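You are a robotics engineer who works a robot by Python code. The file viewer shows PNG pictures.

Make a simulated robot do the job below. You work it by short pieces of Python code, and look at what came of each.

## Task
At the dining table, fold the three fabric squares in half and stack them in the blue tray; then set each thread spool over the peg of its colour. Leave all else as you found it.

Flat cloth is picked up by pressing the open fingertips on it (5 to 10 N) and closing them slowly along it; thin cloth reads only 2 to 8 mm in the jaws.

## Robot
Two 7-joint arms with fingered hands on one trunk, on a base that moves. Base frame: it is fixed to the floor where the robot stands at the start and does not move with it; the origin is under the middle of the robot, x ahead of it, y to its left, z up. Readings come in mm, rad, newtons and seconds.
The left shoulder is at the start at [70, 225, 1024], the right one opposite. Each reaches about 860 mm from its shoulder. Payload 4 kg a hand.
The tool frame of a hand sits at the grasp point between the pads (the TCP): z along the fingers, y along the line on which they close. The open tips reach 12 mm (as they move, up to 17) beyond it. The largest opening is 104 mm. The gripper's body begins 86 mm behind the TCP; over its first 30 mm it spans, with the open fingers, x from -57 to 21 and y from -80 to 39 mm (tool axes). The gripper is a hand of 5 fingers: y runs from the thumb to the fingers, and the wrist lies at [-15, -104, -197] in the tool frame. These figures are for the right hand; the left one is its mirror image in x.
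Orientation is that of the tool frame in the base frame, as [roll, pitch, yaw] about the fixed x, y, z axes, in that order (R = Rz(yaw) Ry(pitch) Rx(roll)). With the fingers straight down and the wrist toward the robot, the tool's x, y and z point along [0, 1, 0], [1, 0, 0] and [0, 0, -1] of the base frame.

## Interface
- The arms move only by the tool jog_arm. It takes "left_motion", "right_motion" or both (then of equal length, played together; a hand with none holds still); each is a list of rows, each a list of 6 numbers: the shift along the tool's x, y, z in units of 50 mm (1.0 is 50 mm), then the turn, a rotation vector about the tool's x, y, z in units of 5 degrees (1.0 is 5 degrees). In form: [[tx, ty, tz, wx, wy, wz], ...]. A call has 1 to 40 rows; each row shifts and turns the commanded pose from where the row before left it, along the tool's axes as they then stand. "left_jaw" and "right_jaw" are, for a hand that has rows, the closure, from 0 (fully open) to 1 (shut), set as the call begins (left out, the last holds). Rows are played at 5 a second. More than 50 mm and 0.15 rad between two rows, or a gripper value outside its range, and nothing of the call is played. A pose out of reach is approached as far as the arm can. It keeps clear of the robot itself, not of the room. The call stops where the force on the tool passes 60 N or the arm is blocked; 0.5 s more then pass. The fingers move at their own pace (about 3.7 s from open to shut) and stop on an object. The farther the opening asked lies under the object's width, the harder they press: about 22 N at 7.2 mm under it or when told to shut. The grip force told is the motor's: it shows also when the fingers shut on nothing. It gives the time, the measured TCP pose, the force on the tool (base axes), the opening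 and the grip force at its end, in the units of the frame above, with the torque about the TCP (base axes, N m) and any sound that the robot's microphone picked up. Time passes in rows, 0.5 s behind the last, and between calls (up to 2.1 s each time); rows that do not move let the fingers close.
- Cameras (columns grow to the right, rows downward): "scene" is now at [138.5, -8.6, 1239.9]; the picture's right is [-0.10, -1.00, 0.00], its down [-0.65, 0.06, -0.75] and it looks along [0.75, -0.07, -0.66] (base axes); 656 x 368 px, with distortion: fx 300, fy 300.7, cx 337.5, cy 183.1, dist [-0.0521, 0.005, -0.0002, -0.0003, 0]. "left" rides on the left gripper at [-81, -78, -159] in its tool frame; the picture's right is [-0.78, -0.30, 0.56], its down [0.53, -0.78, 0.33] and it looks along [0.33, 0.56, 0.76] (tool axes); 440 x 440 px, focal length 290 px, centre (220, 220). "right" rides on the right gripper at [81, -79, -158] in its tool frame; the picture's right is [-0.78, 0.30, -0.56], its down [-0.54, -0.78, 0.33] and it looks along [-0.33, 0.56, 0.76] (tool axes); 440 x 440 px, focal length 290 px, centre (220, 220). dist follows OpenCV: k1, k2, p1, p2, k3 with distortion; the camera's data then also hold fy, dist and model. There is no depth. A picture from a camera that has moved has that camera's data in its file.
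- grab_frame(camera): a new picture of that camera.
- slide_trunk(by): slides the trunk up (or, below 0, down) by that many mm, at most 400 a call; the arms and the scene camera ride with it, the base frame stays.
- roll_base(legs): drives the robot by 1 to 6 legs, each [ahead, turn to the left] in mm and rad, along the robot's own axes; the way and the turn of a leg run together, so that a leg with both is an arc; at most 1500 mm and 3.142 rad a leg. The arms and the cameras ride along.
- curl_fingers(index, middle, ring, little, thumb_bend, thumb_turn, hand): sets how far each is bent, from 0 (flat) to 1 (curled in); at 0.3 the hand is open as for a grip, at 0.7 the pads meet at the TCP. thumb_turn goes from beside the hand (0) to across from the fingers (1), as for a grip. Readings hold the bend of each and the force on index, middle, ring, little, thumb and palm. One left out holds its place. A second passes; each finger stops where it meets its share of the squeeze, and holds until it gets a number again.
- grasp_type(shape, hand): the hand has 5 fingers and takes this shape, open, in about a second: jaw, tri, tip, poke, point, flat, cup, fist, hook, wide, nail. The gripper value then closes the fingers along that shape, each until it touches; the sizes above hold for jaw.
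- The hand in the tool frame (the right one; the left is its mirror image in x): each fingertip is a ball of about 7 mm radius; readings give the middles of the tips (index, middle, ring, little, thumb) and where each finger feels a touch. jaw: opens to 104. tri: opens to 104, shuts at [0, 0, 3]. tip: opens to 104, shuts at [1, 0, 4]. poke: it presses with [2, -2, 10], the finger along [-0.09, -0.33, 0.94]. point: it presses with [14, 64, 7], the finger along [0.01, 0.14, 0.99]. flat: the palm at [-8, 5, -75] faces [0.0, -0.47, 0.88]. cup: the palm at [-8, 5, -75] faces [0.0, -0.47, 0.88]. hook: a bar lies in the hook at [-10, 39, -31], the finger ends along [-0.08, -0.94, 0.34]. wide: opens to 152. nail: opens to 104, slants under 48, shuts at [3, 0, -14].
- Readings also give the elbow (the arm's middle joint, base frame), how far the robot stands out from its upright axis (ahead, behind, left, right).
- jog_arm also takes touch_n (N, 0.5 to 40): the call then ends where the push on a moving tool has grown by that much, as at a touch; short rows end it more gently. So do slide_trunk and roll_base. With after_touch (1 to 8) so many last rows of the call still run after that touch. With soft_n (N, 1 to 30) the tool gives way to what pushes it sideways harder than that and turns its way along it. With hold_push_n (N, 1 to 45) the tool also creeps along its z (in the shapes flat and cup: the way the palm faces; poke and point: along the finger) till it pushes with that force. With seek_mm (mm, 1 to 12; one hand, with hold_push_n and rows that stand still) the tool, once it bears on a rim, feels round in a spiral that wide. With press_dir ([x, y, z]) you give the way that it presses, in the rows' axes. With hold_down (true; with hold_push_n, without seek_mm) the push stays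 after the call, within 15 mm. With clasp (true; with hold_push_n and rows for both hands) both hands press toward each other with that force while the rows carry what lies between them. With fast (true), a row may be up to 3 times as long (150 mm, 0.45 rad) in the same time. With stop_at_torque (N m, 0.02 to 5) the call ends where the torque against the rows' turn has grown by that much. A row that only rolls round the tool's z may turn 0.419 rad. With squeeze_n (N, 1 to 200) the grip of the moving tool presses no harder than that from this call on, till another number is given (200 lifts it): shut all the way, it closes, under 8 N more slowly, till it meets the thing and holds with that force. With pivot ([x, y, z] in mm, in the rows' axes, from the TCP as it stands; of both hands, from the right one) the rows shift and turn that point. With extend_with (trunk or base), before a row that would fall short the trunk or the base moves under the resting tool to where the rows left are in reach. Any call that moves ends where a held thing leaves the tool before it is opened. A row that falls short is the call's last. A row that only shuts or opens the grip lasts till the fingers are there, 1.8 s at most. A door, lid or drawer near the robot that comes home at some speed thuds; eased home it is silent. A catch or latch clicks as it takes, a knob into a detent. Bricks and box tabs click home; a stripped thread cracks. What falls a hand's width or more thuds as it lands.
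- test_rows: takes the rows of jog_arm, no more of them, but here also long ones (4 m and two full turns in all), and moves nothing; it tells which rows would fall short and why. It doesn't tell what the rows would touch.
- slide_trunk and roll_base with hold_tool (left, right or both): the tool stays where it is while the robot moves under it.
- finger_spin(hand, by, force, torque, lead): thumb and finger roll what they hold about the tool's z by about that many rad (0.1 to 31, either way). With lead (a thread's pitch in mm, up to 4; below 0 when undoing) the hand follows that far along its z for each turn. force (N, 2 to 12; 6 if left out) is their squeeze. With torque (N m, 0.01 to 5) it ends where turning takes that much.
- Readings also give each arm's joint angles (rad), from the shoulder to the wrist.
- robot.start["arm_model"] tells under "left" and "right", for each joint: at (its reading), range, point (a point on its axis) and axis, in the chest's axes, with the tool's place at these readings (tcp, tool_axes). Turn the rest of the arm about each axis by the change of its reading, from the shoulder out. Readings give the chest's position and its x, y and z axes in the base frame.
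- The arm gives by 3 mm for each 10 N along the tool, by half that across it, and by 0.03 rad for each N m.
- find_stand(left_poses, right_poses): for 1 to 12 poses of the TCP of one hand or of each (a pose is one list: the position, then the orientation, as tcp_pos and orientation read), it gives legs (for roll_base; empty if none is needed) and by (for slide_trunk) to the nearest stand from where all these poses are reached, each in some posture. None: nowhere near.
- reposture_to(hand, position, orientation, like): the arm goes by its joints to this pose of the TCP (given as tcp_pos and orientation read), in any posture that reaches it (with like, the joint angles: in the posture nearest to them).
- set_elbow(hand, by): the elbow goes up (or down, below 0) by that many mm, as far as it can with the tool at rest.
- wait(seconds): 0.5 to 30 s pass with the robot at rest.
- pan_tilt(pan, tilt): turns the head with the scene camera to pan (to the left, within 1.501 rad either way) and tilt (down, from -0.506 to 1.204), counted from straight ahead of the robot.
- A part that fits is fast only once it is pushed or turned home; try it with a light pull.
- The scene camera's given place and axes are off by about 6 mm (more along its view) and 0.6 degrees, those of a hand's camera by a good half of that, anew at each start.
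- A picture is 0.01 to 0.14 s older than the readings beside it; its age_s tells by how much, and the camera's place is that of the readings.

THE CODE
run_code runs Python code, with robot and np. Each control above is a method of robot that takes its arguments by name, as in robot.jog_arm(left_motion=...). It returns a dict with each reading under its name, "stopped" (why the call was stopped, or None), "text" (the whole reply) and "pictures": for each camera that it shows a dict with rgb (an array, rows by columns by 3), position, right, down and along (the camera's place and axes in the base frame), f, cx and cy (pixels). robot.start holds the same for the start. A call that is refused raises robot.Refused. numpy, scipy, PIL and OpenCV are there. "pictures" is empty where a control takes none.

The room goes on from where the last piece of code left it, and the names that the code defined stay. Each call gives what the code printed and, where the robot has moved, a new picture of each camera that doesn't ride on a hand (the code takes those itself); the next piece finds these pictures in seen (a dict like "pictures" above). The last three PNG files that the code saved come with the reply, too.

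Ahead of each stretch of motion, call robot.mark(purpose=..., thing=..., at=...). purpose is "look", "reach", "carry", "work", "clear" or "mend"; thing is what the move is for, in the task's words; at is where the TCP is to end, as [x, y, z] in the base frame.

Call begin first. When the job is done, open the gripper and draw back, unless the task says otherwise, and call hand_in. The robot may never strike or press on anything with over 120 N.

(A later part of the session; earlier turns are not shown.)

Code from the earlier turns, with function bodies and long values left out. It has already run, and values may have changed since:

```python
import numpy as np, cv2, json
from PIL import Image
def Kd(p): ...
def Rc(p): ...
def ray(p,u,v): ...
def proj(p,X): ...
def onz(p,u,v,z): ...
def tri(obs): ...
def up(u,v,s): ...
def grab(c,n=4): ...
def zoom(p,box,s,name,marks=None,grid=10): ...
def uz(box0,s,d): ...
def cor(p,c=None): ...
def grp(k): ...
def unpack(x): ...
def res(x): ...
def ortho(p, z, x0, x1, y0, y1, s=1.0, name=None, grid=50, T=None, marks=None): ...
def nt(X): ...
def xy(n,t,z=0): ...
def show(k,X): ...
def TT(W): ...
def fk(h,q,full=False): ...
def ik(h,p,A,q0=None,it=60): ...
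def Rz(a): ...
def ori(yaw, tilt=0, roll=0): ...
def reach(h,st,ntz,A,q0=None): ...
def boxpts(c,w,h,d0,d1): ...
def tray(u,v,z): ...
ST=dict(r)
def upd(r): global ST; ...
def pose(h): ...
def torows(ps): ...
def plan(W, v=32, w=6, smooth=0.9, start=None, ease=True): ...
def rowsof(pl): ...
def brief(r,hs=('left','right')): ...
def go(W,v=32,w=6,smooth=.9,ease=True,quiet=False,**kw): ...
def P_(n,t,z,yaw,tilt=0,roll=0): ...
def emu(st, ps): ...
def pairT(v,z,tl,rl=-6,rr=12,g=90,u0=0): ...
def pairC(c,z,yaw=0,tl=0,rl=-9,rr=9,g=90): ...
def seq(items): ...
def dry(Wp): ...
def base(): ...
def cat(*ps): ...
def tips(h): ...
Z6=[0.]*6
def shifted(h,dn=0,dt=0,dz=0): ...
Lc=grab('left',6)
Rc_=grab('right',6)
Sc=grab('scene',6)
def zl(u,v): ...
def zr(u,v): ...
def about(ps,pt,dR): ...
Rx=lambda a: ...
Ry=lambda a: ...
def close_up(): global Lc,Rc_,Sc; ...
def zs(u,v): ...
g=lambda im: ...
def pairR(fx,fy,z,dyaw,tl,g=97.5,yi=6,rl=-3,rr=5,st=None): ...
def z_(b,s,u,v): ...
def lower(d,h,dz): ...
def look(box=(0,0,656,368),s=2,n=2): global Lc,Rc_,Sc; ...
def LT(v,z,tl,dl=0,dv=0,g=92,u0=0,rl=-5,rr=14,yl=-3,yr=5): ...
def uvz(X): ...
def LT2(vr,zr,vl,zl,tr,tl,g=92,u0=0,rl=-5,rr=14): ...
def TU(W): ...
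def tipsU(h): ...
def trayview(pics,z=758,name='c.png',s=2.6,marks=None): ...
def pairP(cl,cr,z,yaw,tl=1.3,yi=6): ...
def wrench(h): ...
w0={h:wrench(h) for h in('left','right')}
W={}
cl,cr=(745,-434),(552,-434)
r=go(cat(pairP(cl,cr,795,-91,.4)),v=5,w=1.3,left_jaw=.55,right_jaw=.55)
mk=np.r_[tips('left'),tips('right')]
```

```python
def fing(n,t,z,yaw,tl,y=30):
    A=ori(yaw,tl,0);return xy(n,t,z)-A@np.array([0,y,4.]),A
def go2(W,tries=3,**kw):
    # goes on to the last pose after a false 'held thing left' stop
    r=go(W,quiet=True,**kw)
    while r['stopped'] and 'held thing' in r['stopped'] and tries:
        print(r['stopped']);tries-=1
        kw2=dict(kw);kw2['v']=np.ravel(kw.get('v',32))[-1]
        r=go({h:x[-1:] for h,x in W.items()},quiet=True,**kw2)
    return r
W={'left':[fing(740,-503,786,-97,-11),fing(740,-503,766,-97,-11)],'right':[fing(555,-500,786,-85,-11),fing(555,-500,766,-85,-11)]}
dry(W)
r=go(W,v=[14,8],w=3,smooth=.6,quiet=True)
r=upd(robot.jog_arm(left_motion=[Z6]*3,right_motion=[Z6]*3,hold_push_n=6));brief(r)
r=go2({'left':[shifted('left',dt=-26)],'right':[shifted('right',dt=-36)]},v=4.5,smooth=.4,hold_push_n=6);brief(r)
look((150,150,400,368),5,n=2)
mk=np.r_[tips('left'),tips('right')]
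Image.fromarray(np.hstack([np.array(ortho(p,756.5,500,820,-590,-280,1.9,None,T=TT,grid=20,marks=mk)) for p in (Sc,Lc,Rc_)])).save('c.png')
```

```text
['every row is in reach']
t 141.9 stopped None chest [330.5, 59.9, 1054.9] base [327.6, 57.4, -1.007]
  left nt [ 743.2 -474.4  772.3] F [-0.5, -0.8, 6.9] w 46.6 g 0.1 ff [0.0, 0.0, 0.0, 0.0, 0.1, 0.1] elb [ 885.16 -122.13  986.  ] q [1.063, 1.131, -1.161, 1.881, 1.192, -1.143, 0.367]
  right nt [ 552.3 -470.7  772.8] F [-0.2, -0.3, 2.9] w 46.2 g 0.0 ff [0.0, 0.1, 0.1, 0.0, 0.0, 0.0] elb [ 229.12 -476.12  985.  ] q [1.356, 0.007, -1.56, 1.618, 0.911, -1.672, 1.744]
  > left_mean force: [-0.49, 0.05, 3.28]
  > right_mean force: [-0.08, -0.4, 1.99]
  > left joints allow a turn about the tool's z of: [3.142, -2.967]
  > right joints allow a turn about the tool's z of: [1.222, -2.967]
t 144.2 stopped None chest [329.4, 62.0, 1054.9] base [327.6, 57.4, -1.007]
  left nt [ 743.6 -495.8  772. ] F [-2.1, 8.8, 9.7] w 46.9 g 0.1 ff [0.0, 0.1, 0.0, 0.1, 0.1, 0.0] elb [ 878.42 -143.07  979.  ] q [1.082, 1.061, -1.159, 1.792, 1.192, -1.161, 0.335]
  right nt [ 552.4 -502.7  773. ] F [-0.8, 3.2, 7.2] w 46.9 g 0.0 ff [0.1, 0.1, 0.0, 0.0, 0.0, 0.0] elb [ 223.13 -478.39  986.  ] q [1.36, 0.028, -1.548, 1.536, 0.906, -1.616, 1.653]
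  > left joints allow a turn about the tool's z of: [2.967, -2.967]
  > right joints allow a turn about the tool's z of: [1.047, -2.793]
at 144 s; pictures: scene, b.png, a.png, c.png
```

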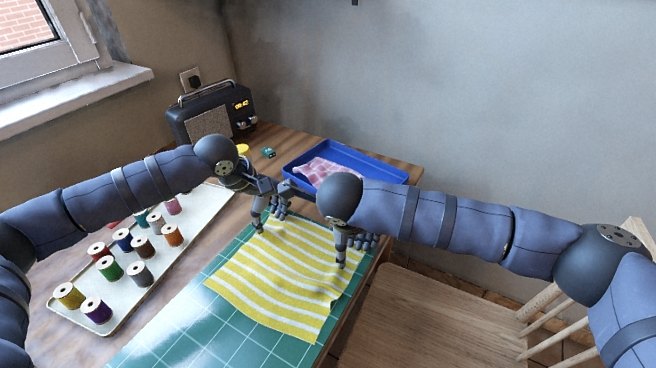

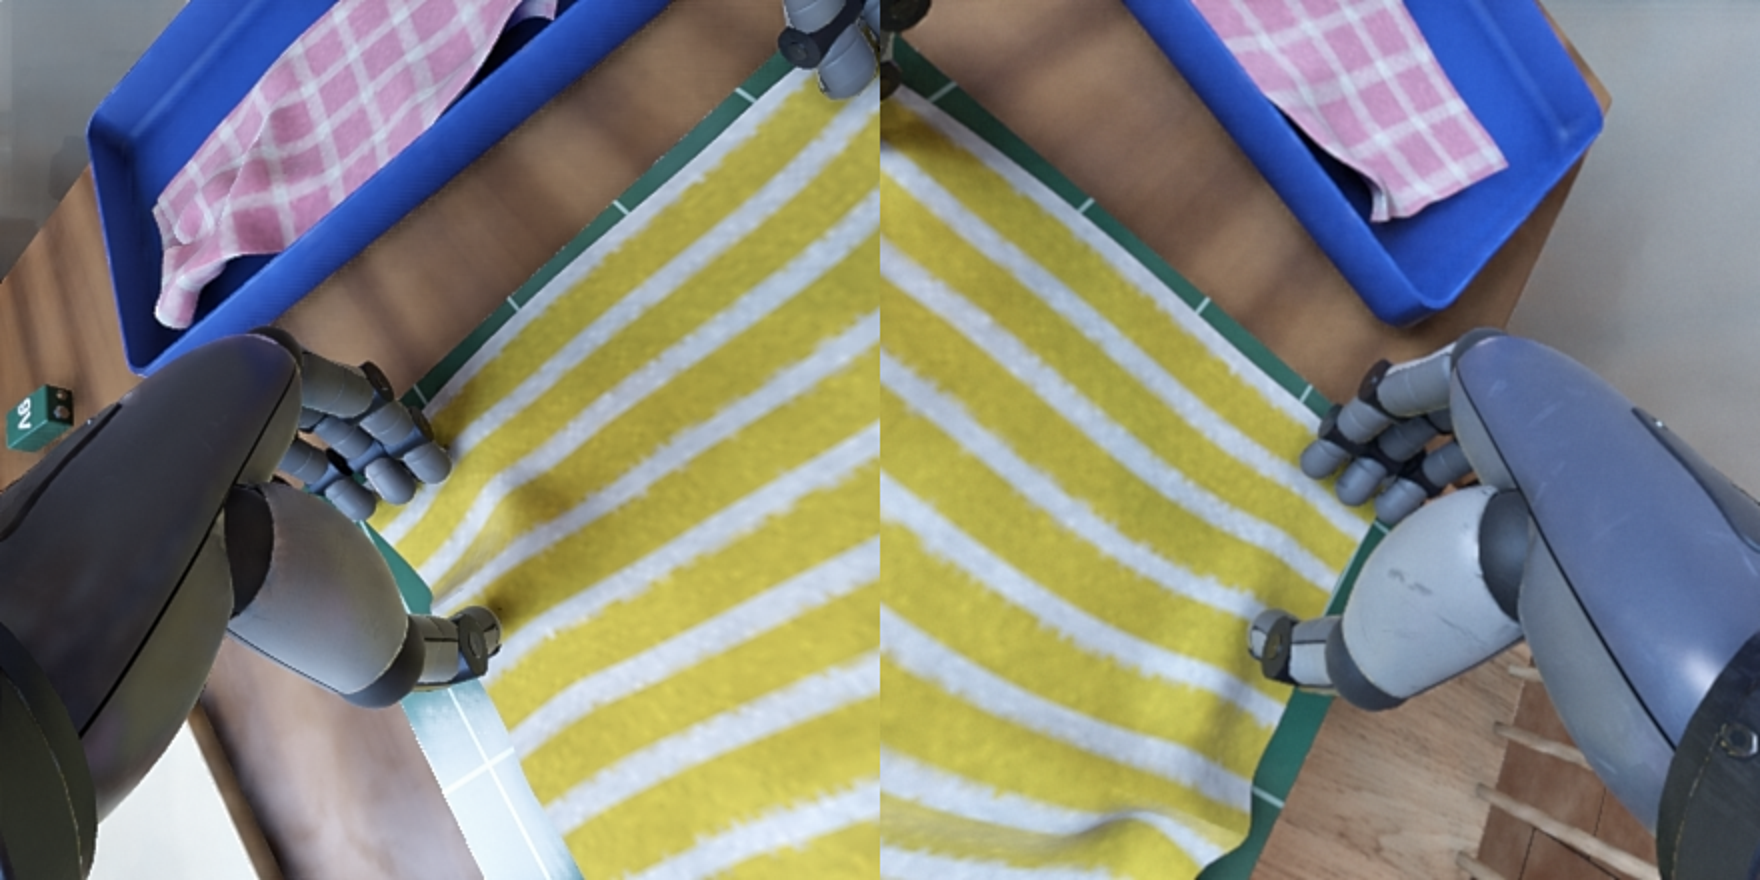

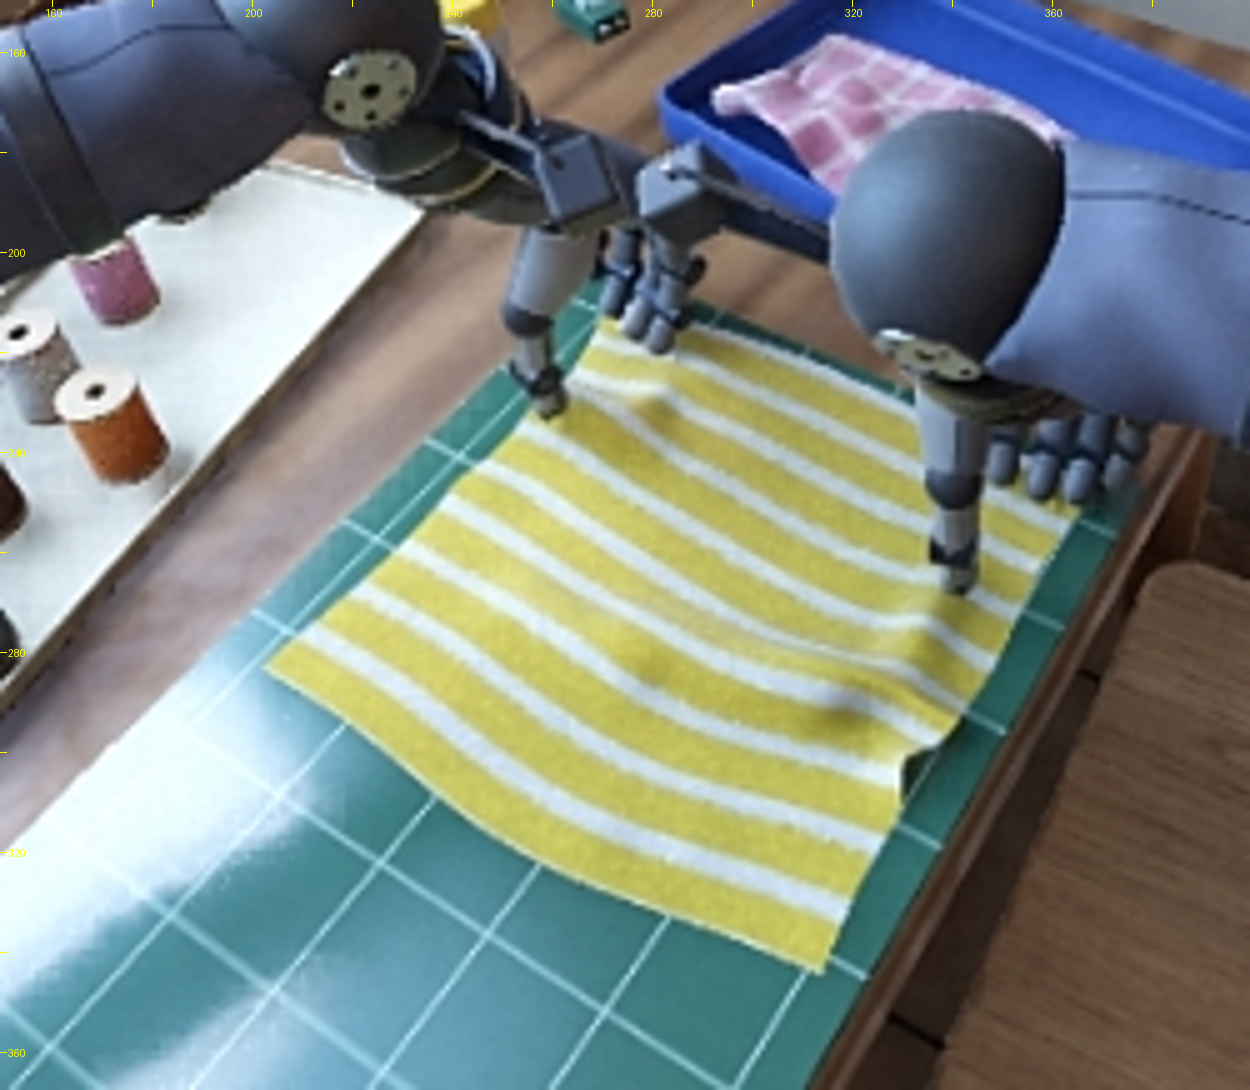

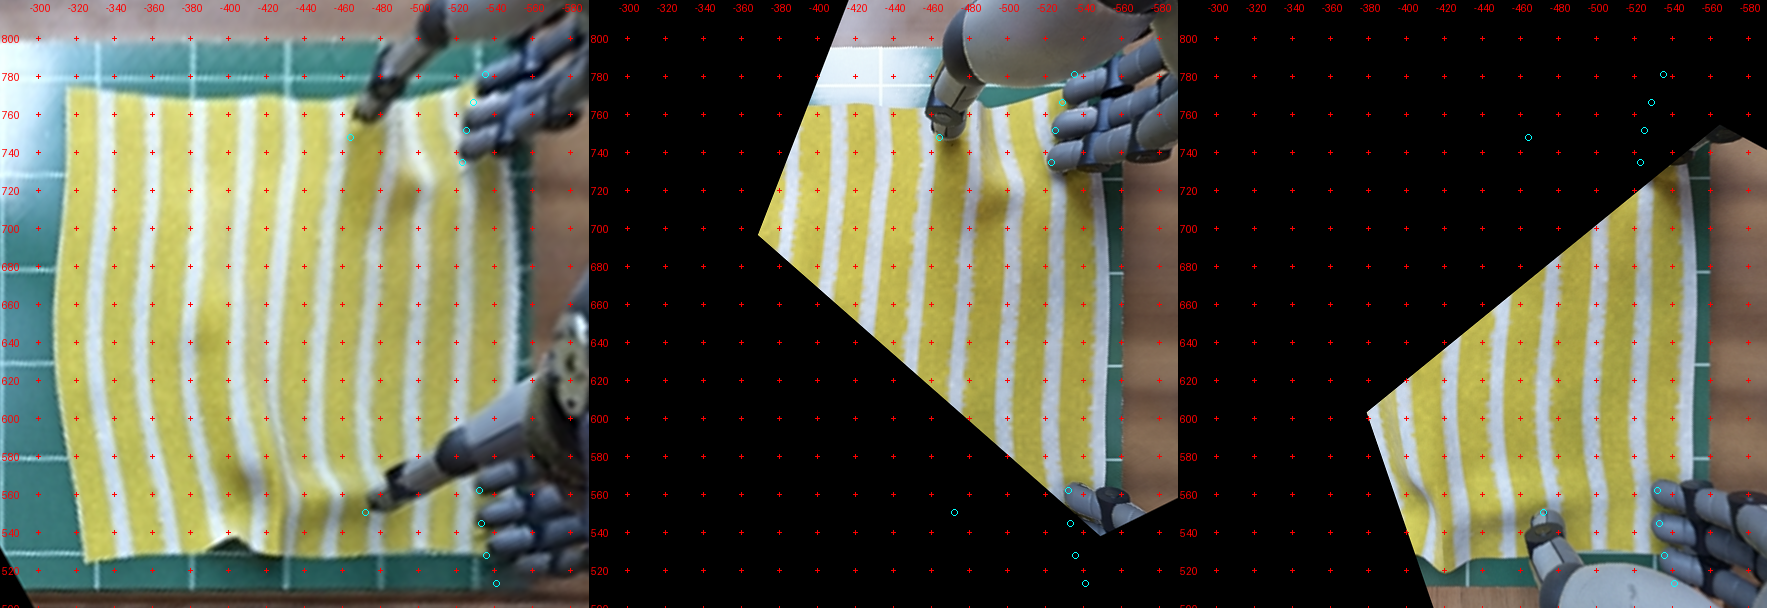

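```python
r=go2({h:[shifted(h,dz=22)] for h in('left','right')},v=12,smooth=.3)
cl,cr=(744,-439),(552,-438)
r=go(cat(pairP(cl,cr,790,-90,.3),pairP(cl,cr,771,-90,.3)),v=[14,9],w=3,smooth=.5,left_jaw=.35,right_jaw=.35,quiet=True)
def press(F=9,n=6):
    w0={h:wrench(h) for h in('left','right')}
    r=upd(robot.jog_arm(left_motion=[Z6]*n,right_motion=[Z6]*n,hold_push_n=F));brief(r);out={}
    for h in w0:
        f_,t_=wrench(h);out[h]=1000*(t_-w0[h][1])[0]/(f_-w0[h][0])[2];print(h,'dF',f_-w0[h][0],'dT',t_-w0[h][1],'centre of push y',round(out[h]))
    print(tips('left')[:,2],tips('right')[:,2]);return out
press()
look((150,150,400,368),5,n=1)
```

```text
t 149.6 stopped None chest [329.9, 60.5, 1053.0] base [327.6, 57.4, -1.007]
  left nt [ 743.9 -439.9  766.8] F [1.3, 2.1, 10.9] w 70.4 g 4.1 ff [0.0, 0.1, 0.0, 0.1, 0.0, 0.1] elb [ 894.92  -55.94 1002.  ] q [0.908, 1.339, -1.133, 2.087, 1.044, -0.866, 0.497]
  right nt [ 552.5 -437.9  767. ] F [-1.2, -1.7, 8.0] w 66.6 g 0.0 ff [0.0, 0.1, 0.0, 0.0, 0.0, 0.1] elb [ 248.33 -468.65  979.  ] q [1.349, -0.054, -1.665, 1.761, 0.731, -1.785, 1.925]
  > left_mean force: [0.81, 1.95, 7.22]
  > right_mean force: [-1.05, -1.22, 7.2]
  > left joints allow a turn about the tool's z of: [3.316, -2.443]
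  > right joints allow a turn about the tool's z of: [1.222, -3.665]
left dF [  1.36   0.54 -10.6 ] dT [ 0.27 -0.03 -0.03] centre of push y -26
right dF [-1.24  1.93 -8.99] dT [ 0.23  0.03 -0.11] centre of push y -25
[763.42 763.65 767.38 779.11 762.26] [763.85 763.06 767.56 779.65 763.25]
at 150 s; pictures: scene, b.png, a.png
```

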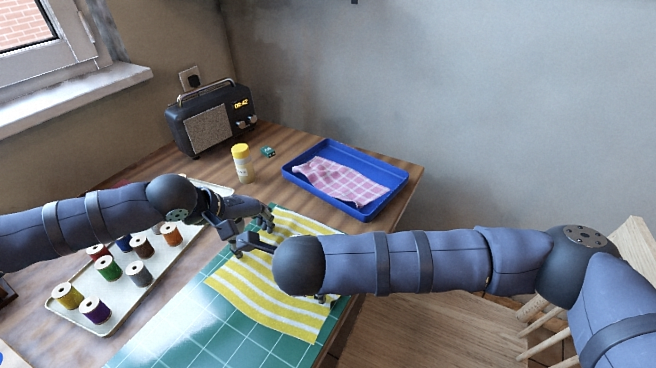

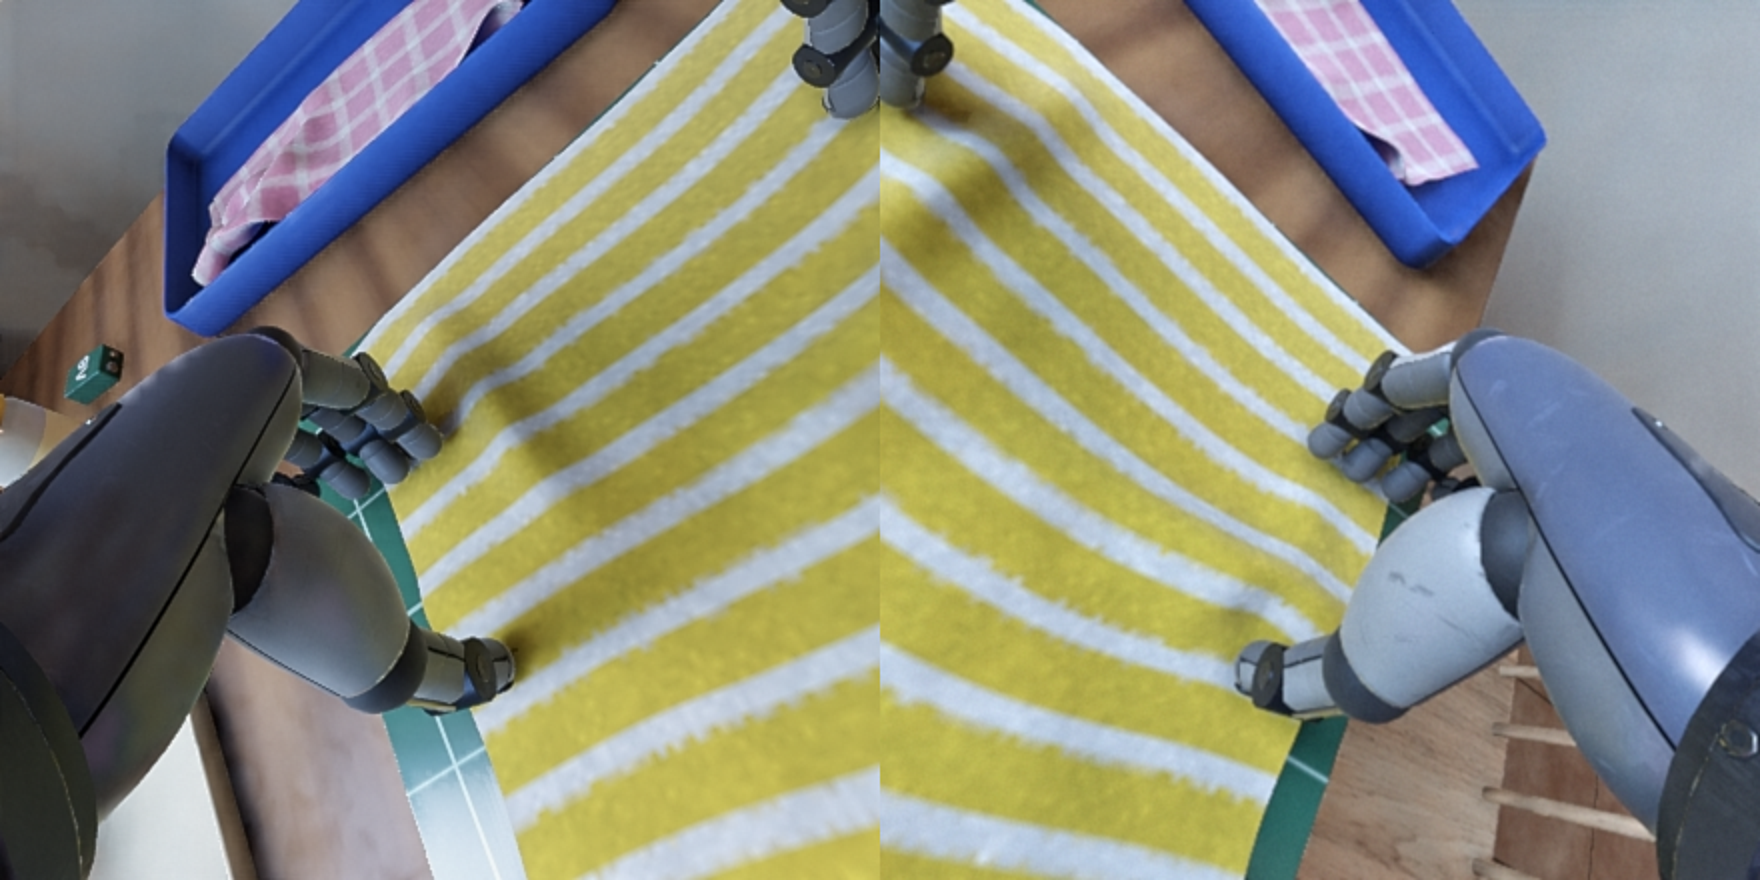

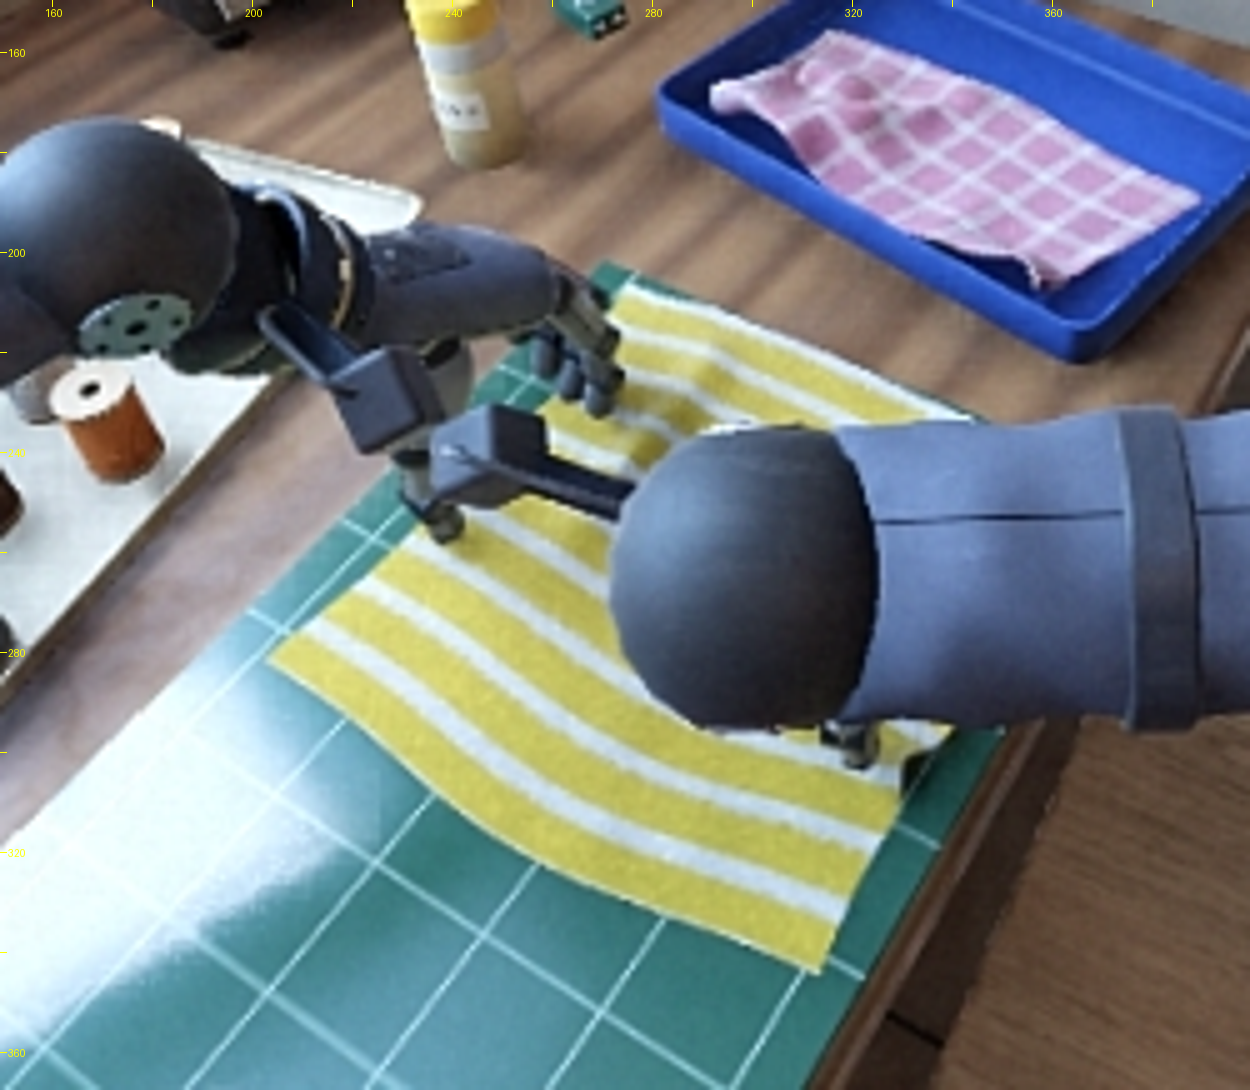

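```python
w1={h:wrench(h) for h in('left','right')}
rows=[[0,0,0,.24,0,0]]+[Z6]*2
r=upd(robot.jog_arm(left_motion=rows,right_motion=rows,hold_push_n=9));print(r['stopped'])
for h in w1: print(h,wrench(h)[0],wrench(h)[1]-w1[h][1],tips(h)[:,2])
robot.mark(purpose='work',thing='yellow fabric square',at=[float(x) for x in xy(*cr,766)])
def shut(F=9,sq=14):
    for i in range(3):
        r=upd(robot.jog_arm(left_motion=[Z6]*8,right_motion=[Z6]*8,left_jaw=1,right_jaw=1,hold_push_n=F,squeeze_n=sq));brief(r)
        print(ST['left_fingertips'],ST['right_fingertips'])
        if not r['stopped']: break
shut()
look((150,150,400,368),5,n=2)
```

```text
None
left [ 1.2   1.69 -7.99] [-0.38 -0.11  0.18] [763.25 763.08 766.8  778.74 762.74]
right [-2.26  0.1  -7.79] [-0.38  0.15 -0.12] [763.21 763.58 767.04 779.2  763.77]
t 154.4 stopped None chest [330.2, 59.5, 1053.1] base [327.6, 57.4, -1.007]
  left nt [ 743.1 -442.8  766.8] F [2.0, -2.1, 10.4] w 3.4 g 13.7 ff [0.0, 0.0, 0.1, 0.0, 0.1, 0.0] elb [ 894.95  -59.1  1001.  ] q [0.909, 1.328, -1.129, 2.08, 1.049, -0.874, 0.496]
  right nt [ 552.3 -440.7  766. ] F [0.1, -5.8, 9.1] w 23.5 g 13.7 ff [0.1, 0.0, 0.0, 0.1, 0.0, 0.1] elb [ 246.12 -468.99  978.  ] q [1.347, -0.051, -1.66, 1.756, 0.735, -1.777, 1.904]
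  > left_mean force: [2.02, -2.52, 9.55]
  > right_mean force: [0.75, -5.3, 8.22]
  > left joints allow a turn about the tool's z of: [3.316, -2.443]
  > right joints allow a turn about the tool's z of: [1.222, -3.665]
[[-6.3, 10.0, 4.1], [10.9, 4.8, 2.8], [26.7, 3.2, -0.2], [42.8, 6.2, -11.5], [-1.2, 0.8, -1.1]] [[6.2, 9.7, 2.1], [-11.3, 24.8, 3.1], [-27.4, 17.2, 0.0], [-43.0, 42.9, -11.5], [2.1, -1.4, -2.3]]
at 154 s; pictures: scene, b.png, a.png
```

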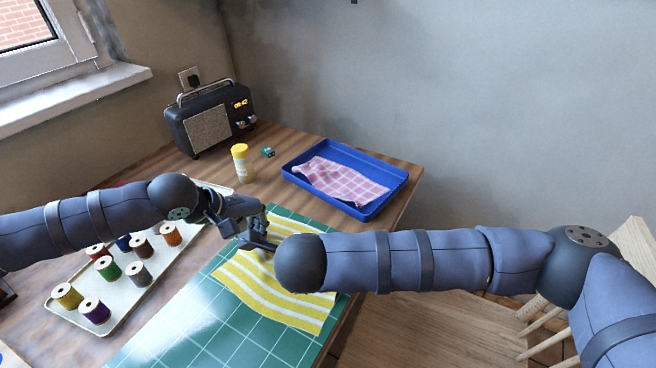

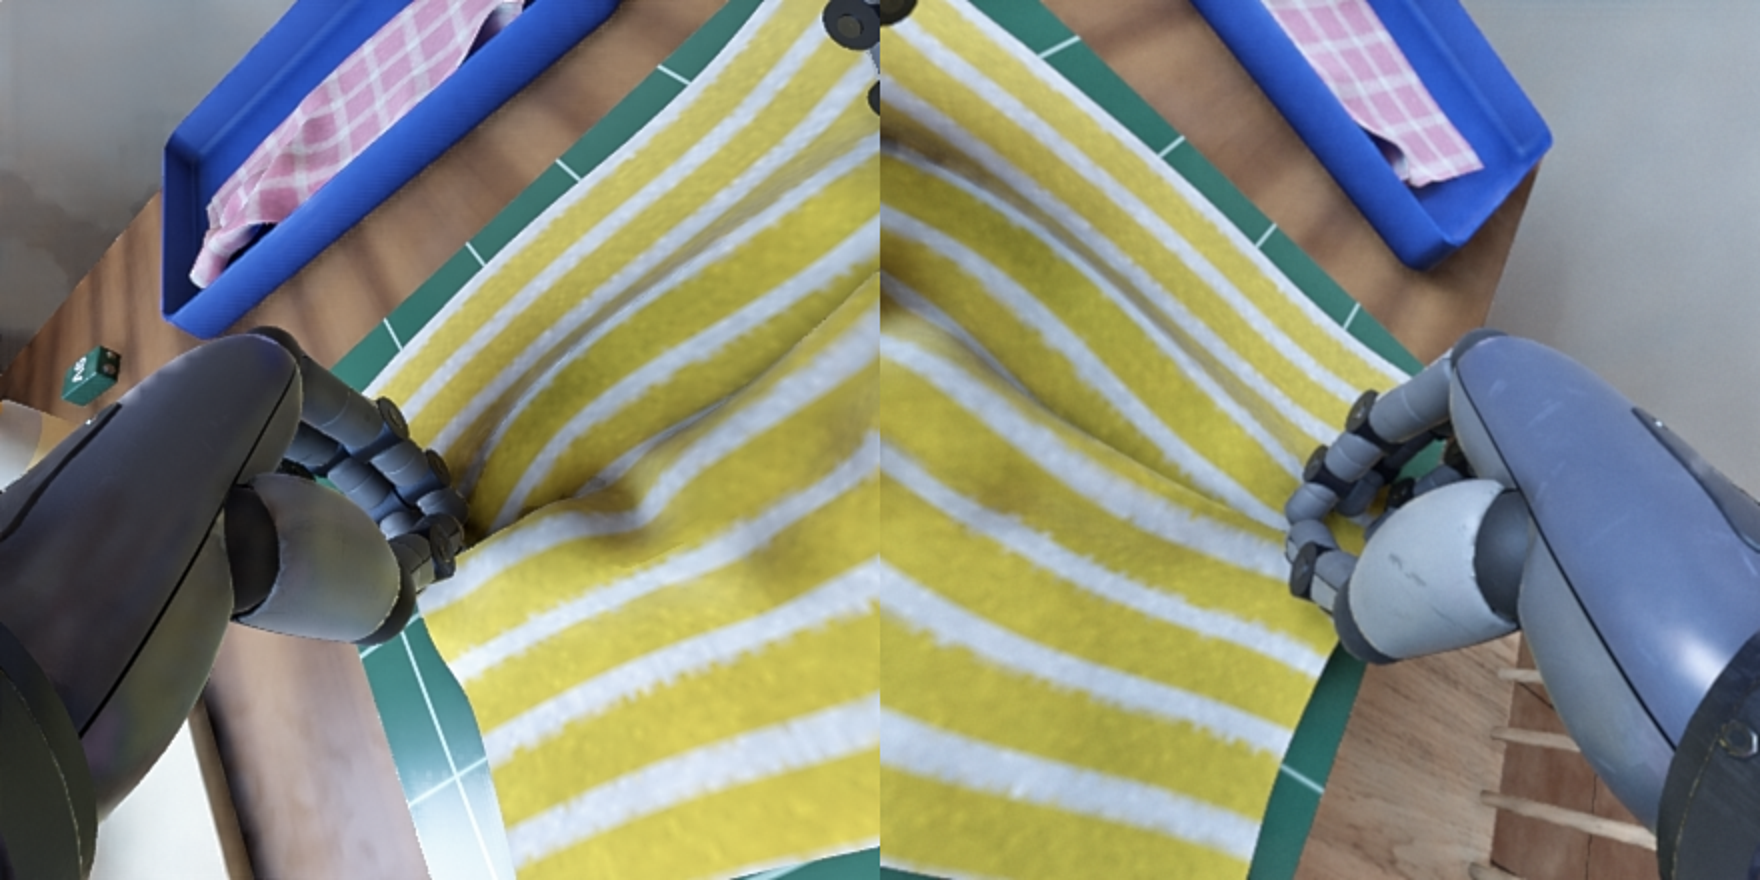

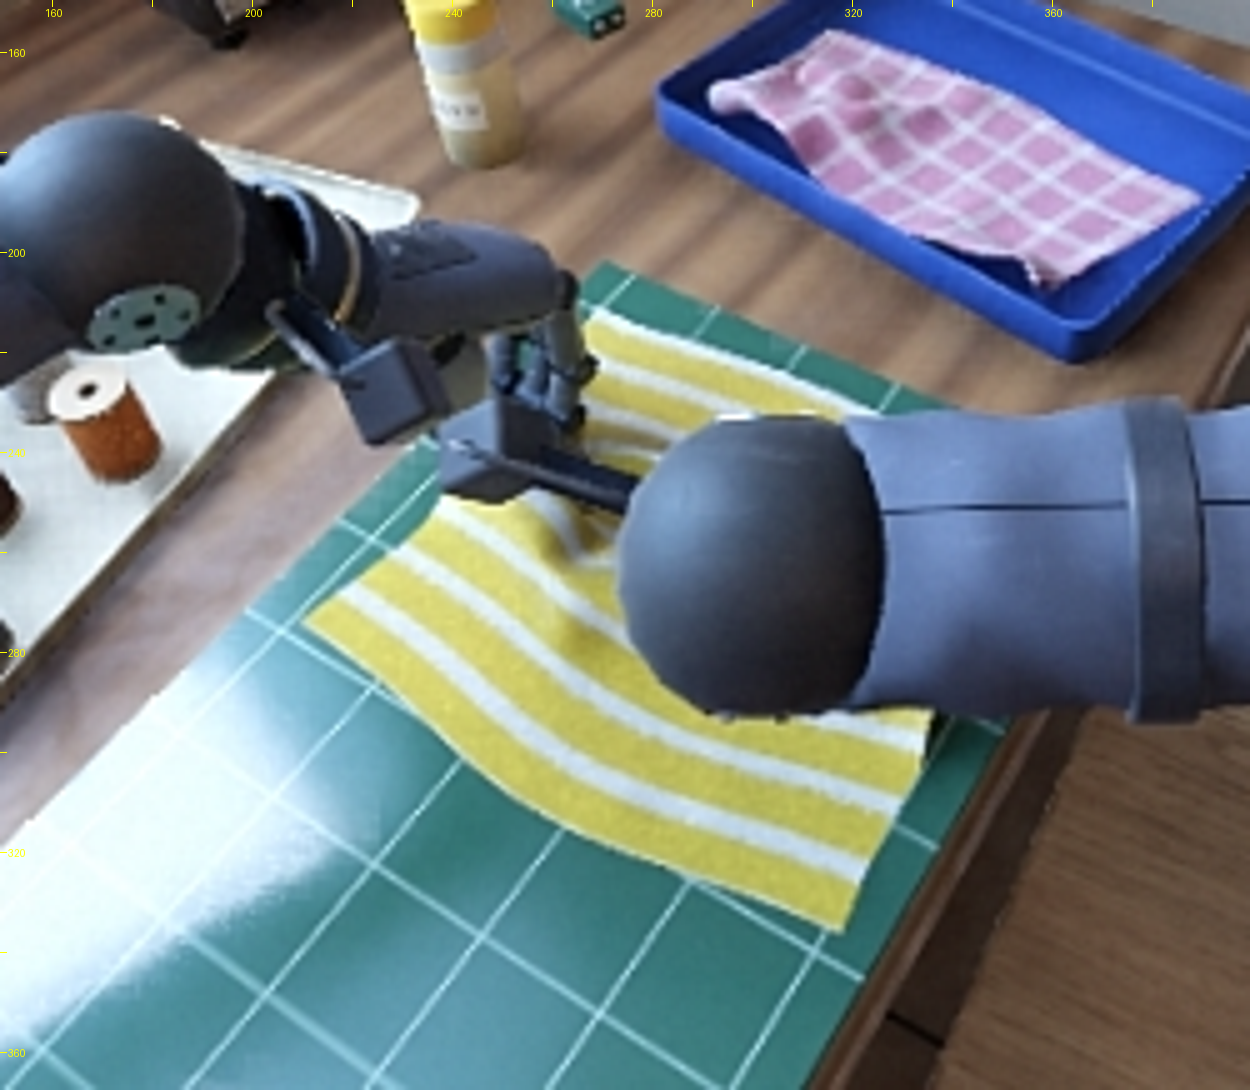

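```python
robot.mark(purpose='work',thing='yellow fabric square',at=[float(x) for x in shifted('right',dz=45)[0]])
r=go({h:[shifted(h,dz=45)] for h in('left','right')},v=5)
print(ST['left_fingertips'],ST['right_fingertips'])
look((150,150,400,368),5,n=1)
```

```text
t 155.2 stopped stopped in row 3 (left hand): the held thing left the tool; the commanded pose is now the measured one chest [331.1, 59.7, 1052.7] base [327.5, 57.5, -1.007]
  left nt [ 743.8 -440.   767.5] F [-0.4, 0.5, 2.1] w 0.0 g 0.1 ff [0.0, 0.1, 0.0, 0.0, 0.0, 0.0] elb [ 895.56  -57.19 1001.  ] q [0.915, 1.333, -1.127, 2.086, 1.061, -0.888, 0.492]
  right nt [ 552.9 -437.9  766.5] F [-2.1, -1.9, -0.1] w 19.0 g 13.9 ff [0.0, 0.1, 0.0, 0.1, 0.0, 0.0] elb [ 246.12 -468.99  978.  ] q [1.346, -0.051, -1.653, 1.758, 0.747, -1.78, 1.902]
  > left joints allow a turn about the tool's z of: [3.316, -2.443]
  > right joints allow a turn about the tool's z of: [1.222, -3.665]
  > stopped in row 3 (left hand): the held thing left the tool; the commanded pose is now the measured one
[[-7.2, 10.0, 5.2], [11.5, 1.6, 3.6], [26.5, 0.8, 0.9], [42.3, 2.4, -12.6], [-1.4, -2.2, 0.9]] [[6.2, 9.7, 2.1], [-10.3, 17.4, 2.8], [-27.3, 13.8, 0.5], [-43.0, 42.9, -11.5], [0.9, 0.1, -2.0]]
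at 156 s; pictures: scene, b.png, a.png
```

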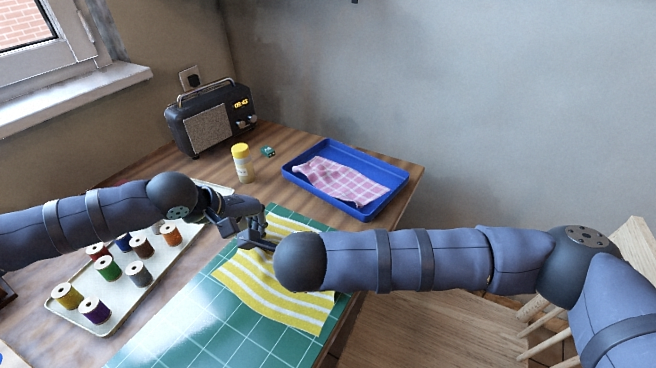

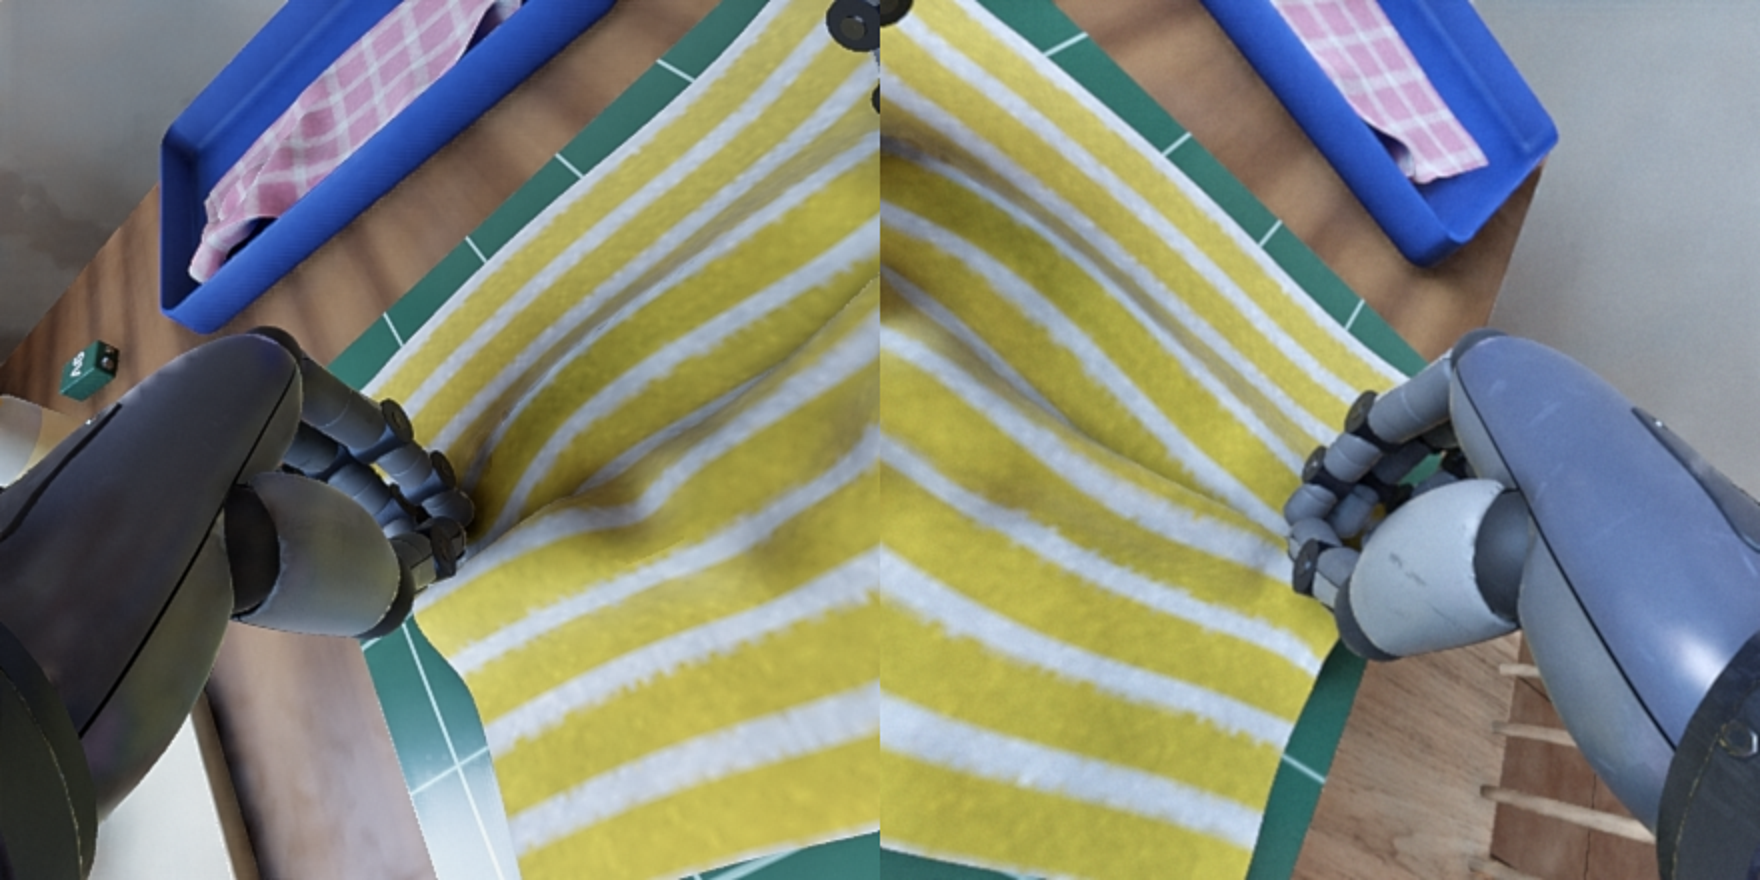

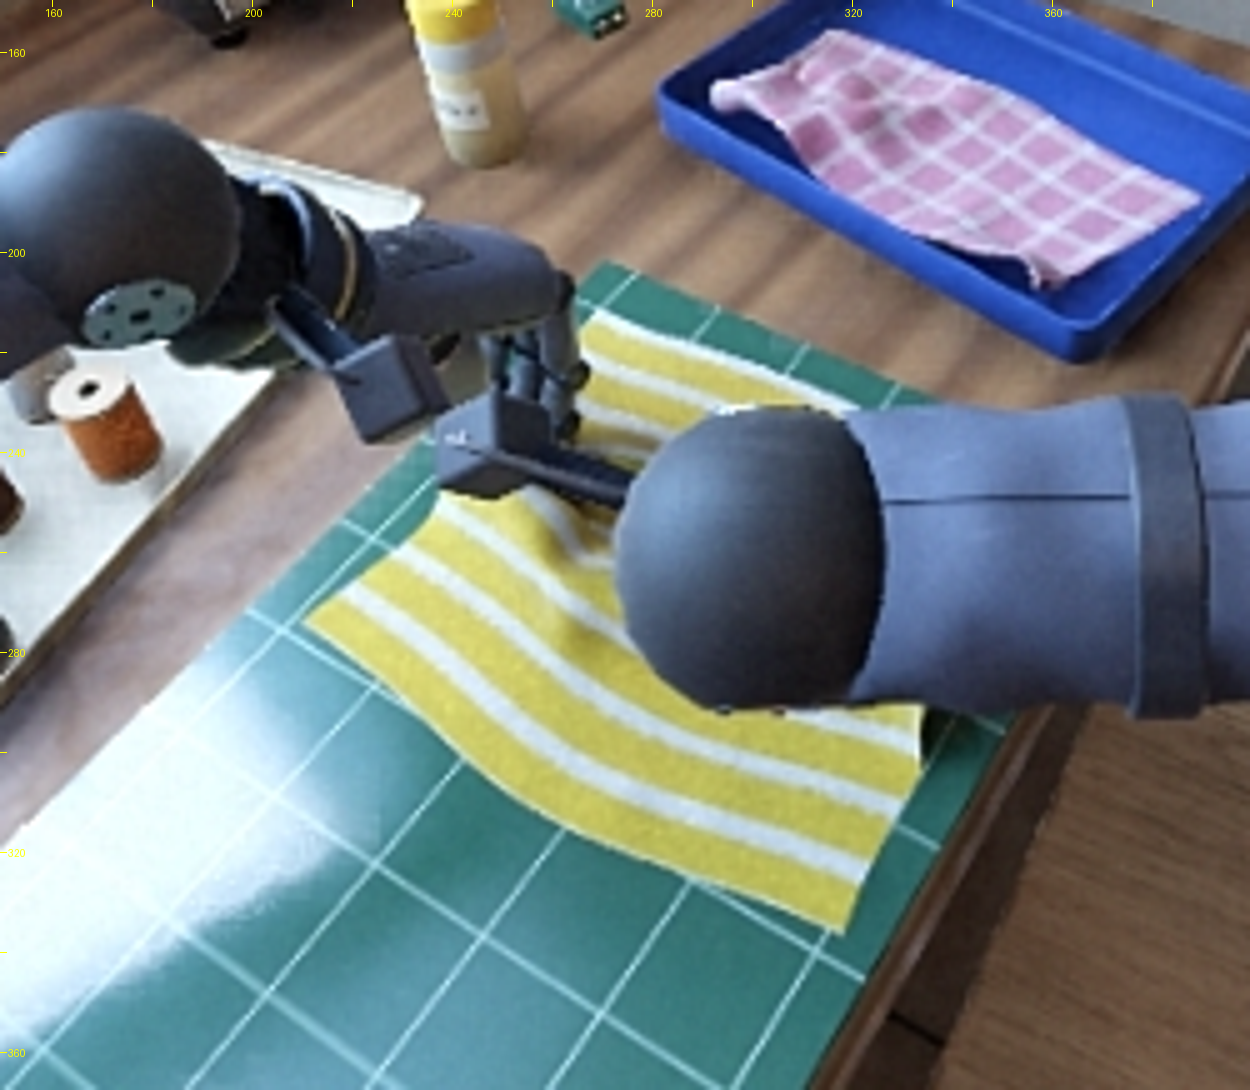

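```python
robot.mark(purpose='mend',thing='yellow fabric square',at=[float(x) for x in shifted('right',dz=50)[0]])
r=go({'left':[shifted('left',dz=20),shifted('left',dn=20,dz=60)],'right':[shifted('right',dz=15),shifted('right',dz=50)]},v=[5,7],left_jaw=.6,right_jaw=1,squeeze_n=22)
print(ST['left_fingertips'],ST['right_fingertips'])
look((150,150,400,368),5,n=1)
```

```text
t 158.7 stopped None chest [331.3, 59.5, 1054.3] base [327.6, 57.4, -1.007]
  left nt [ 763.5 -440.1  827.6] F [0.1, 1.8, -0.8] w 41.1 g 0.0 ff [0.0, 0.1, 0.0, 0.0, 0.0, 0.1] elb [ 897.37  -48.32 1021.  ] q [1.009, 1.382, -1.045, 2.079, 1.25, -0.991, 0.379]
  right nt [ 553.3 -438.   816.3] F [0.2, -0.9, 0.8] w 0.0 g 3.2 ff [0.0, 0.0, 0.1, 0.1, 0.0, 0.1] elb [ 249.35 -475.28 1016.  ] q [1.457, -0.054, -1.599, 1.785, 0.866, -1.817, 1.904]
  > left joints allow a turn about the tool's z of: [3.316, -2.443]
  > right joints allow a turn about the tool's z of: [1.222, -3.84]
[[-5.4, 28.0, 4.0], [11.3, 27.5, 4.8], [27.1, 27.4, 0.9], [42.9, 30.0, -12.7], [0.1, -28.2, 3.6]] [[6.9, 4.3, 4.6], [-11.5, 2.9, 3.3], [-27.0, 3.6, 1.2], [-41.7, 6.5, -12.4], [-0.5, -4.5, 3.4]]
at 159 s; pictures: scene, b.png, a.png
```

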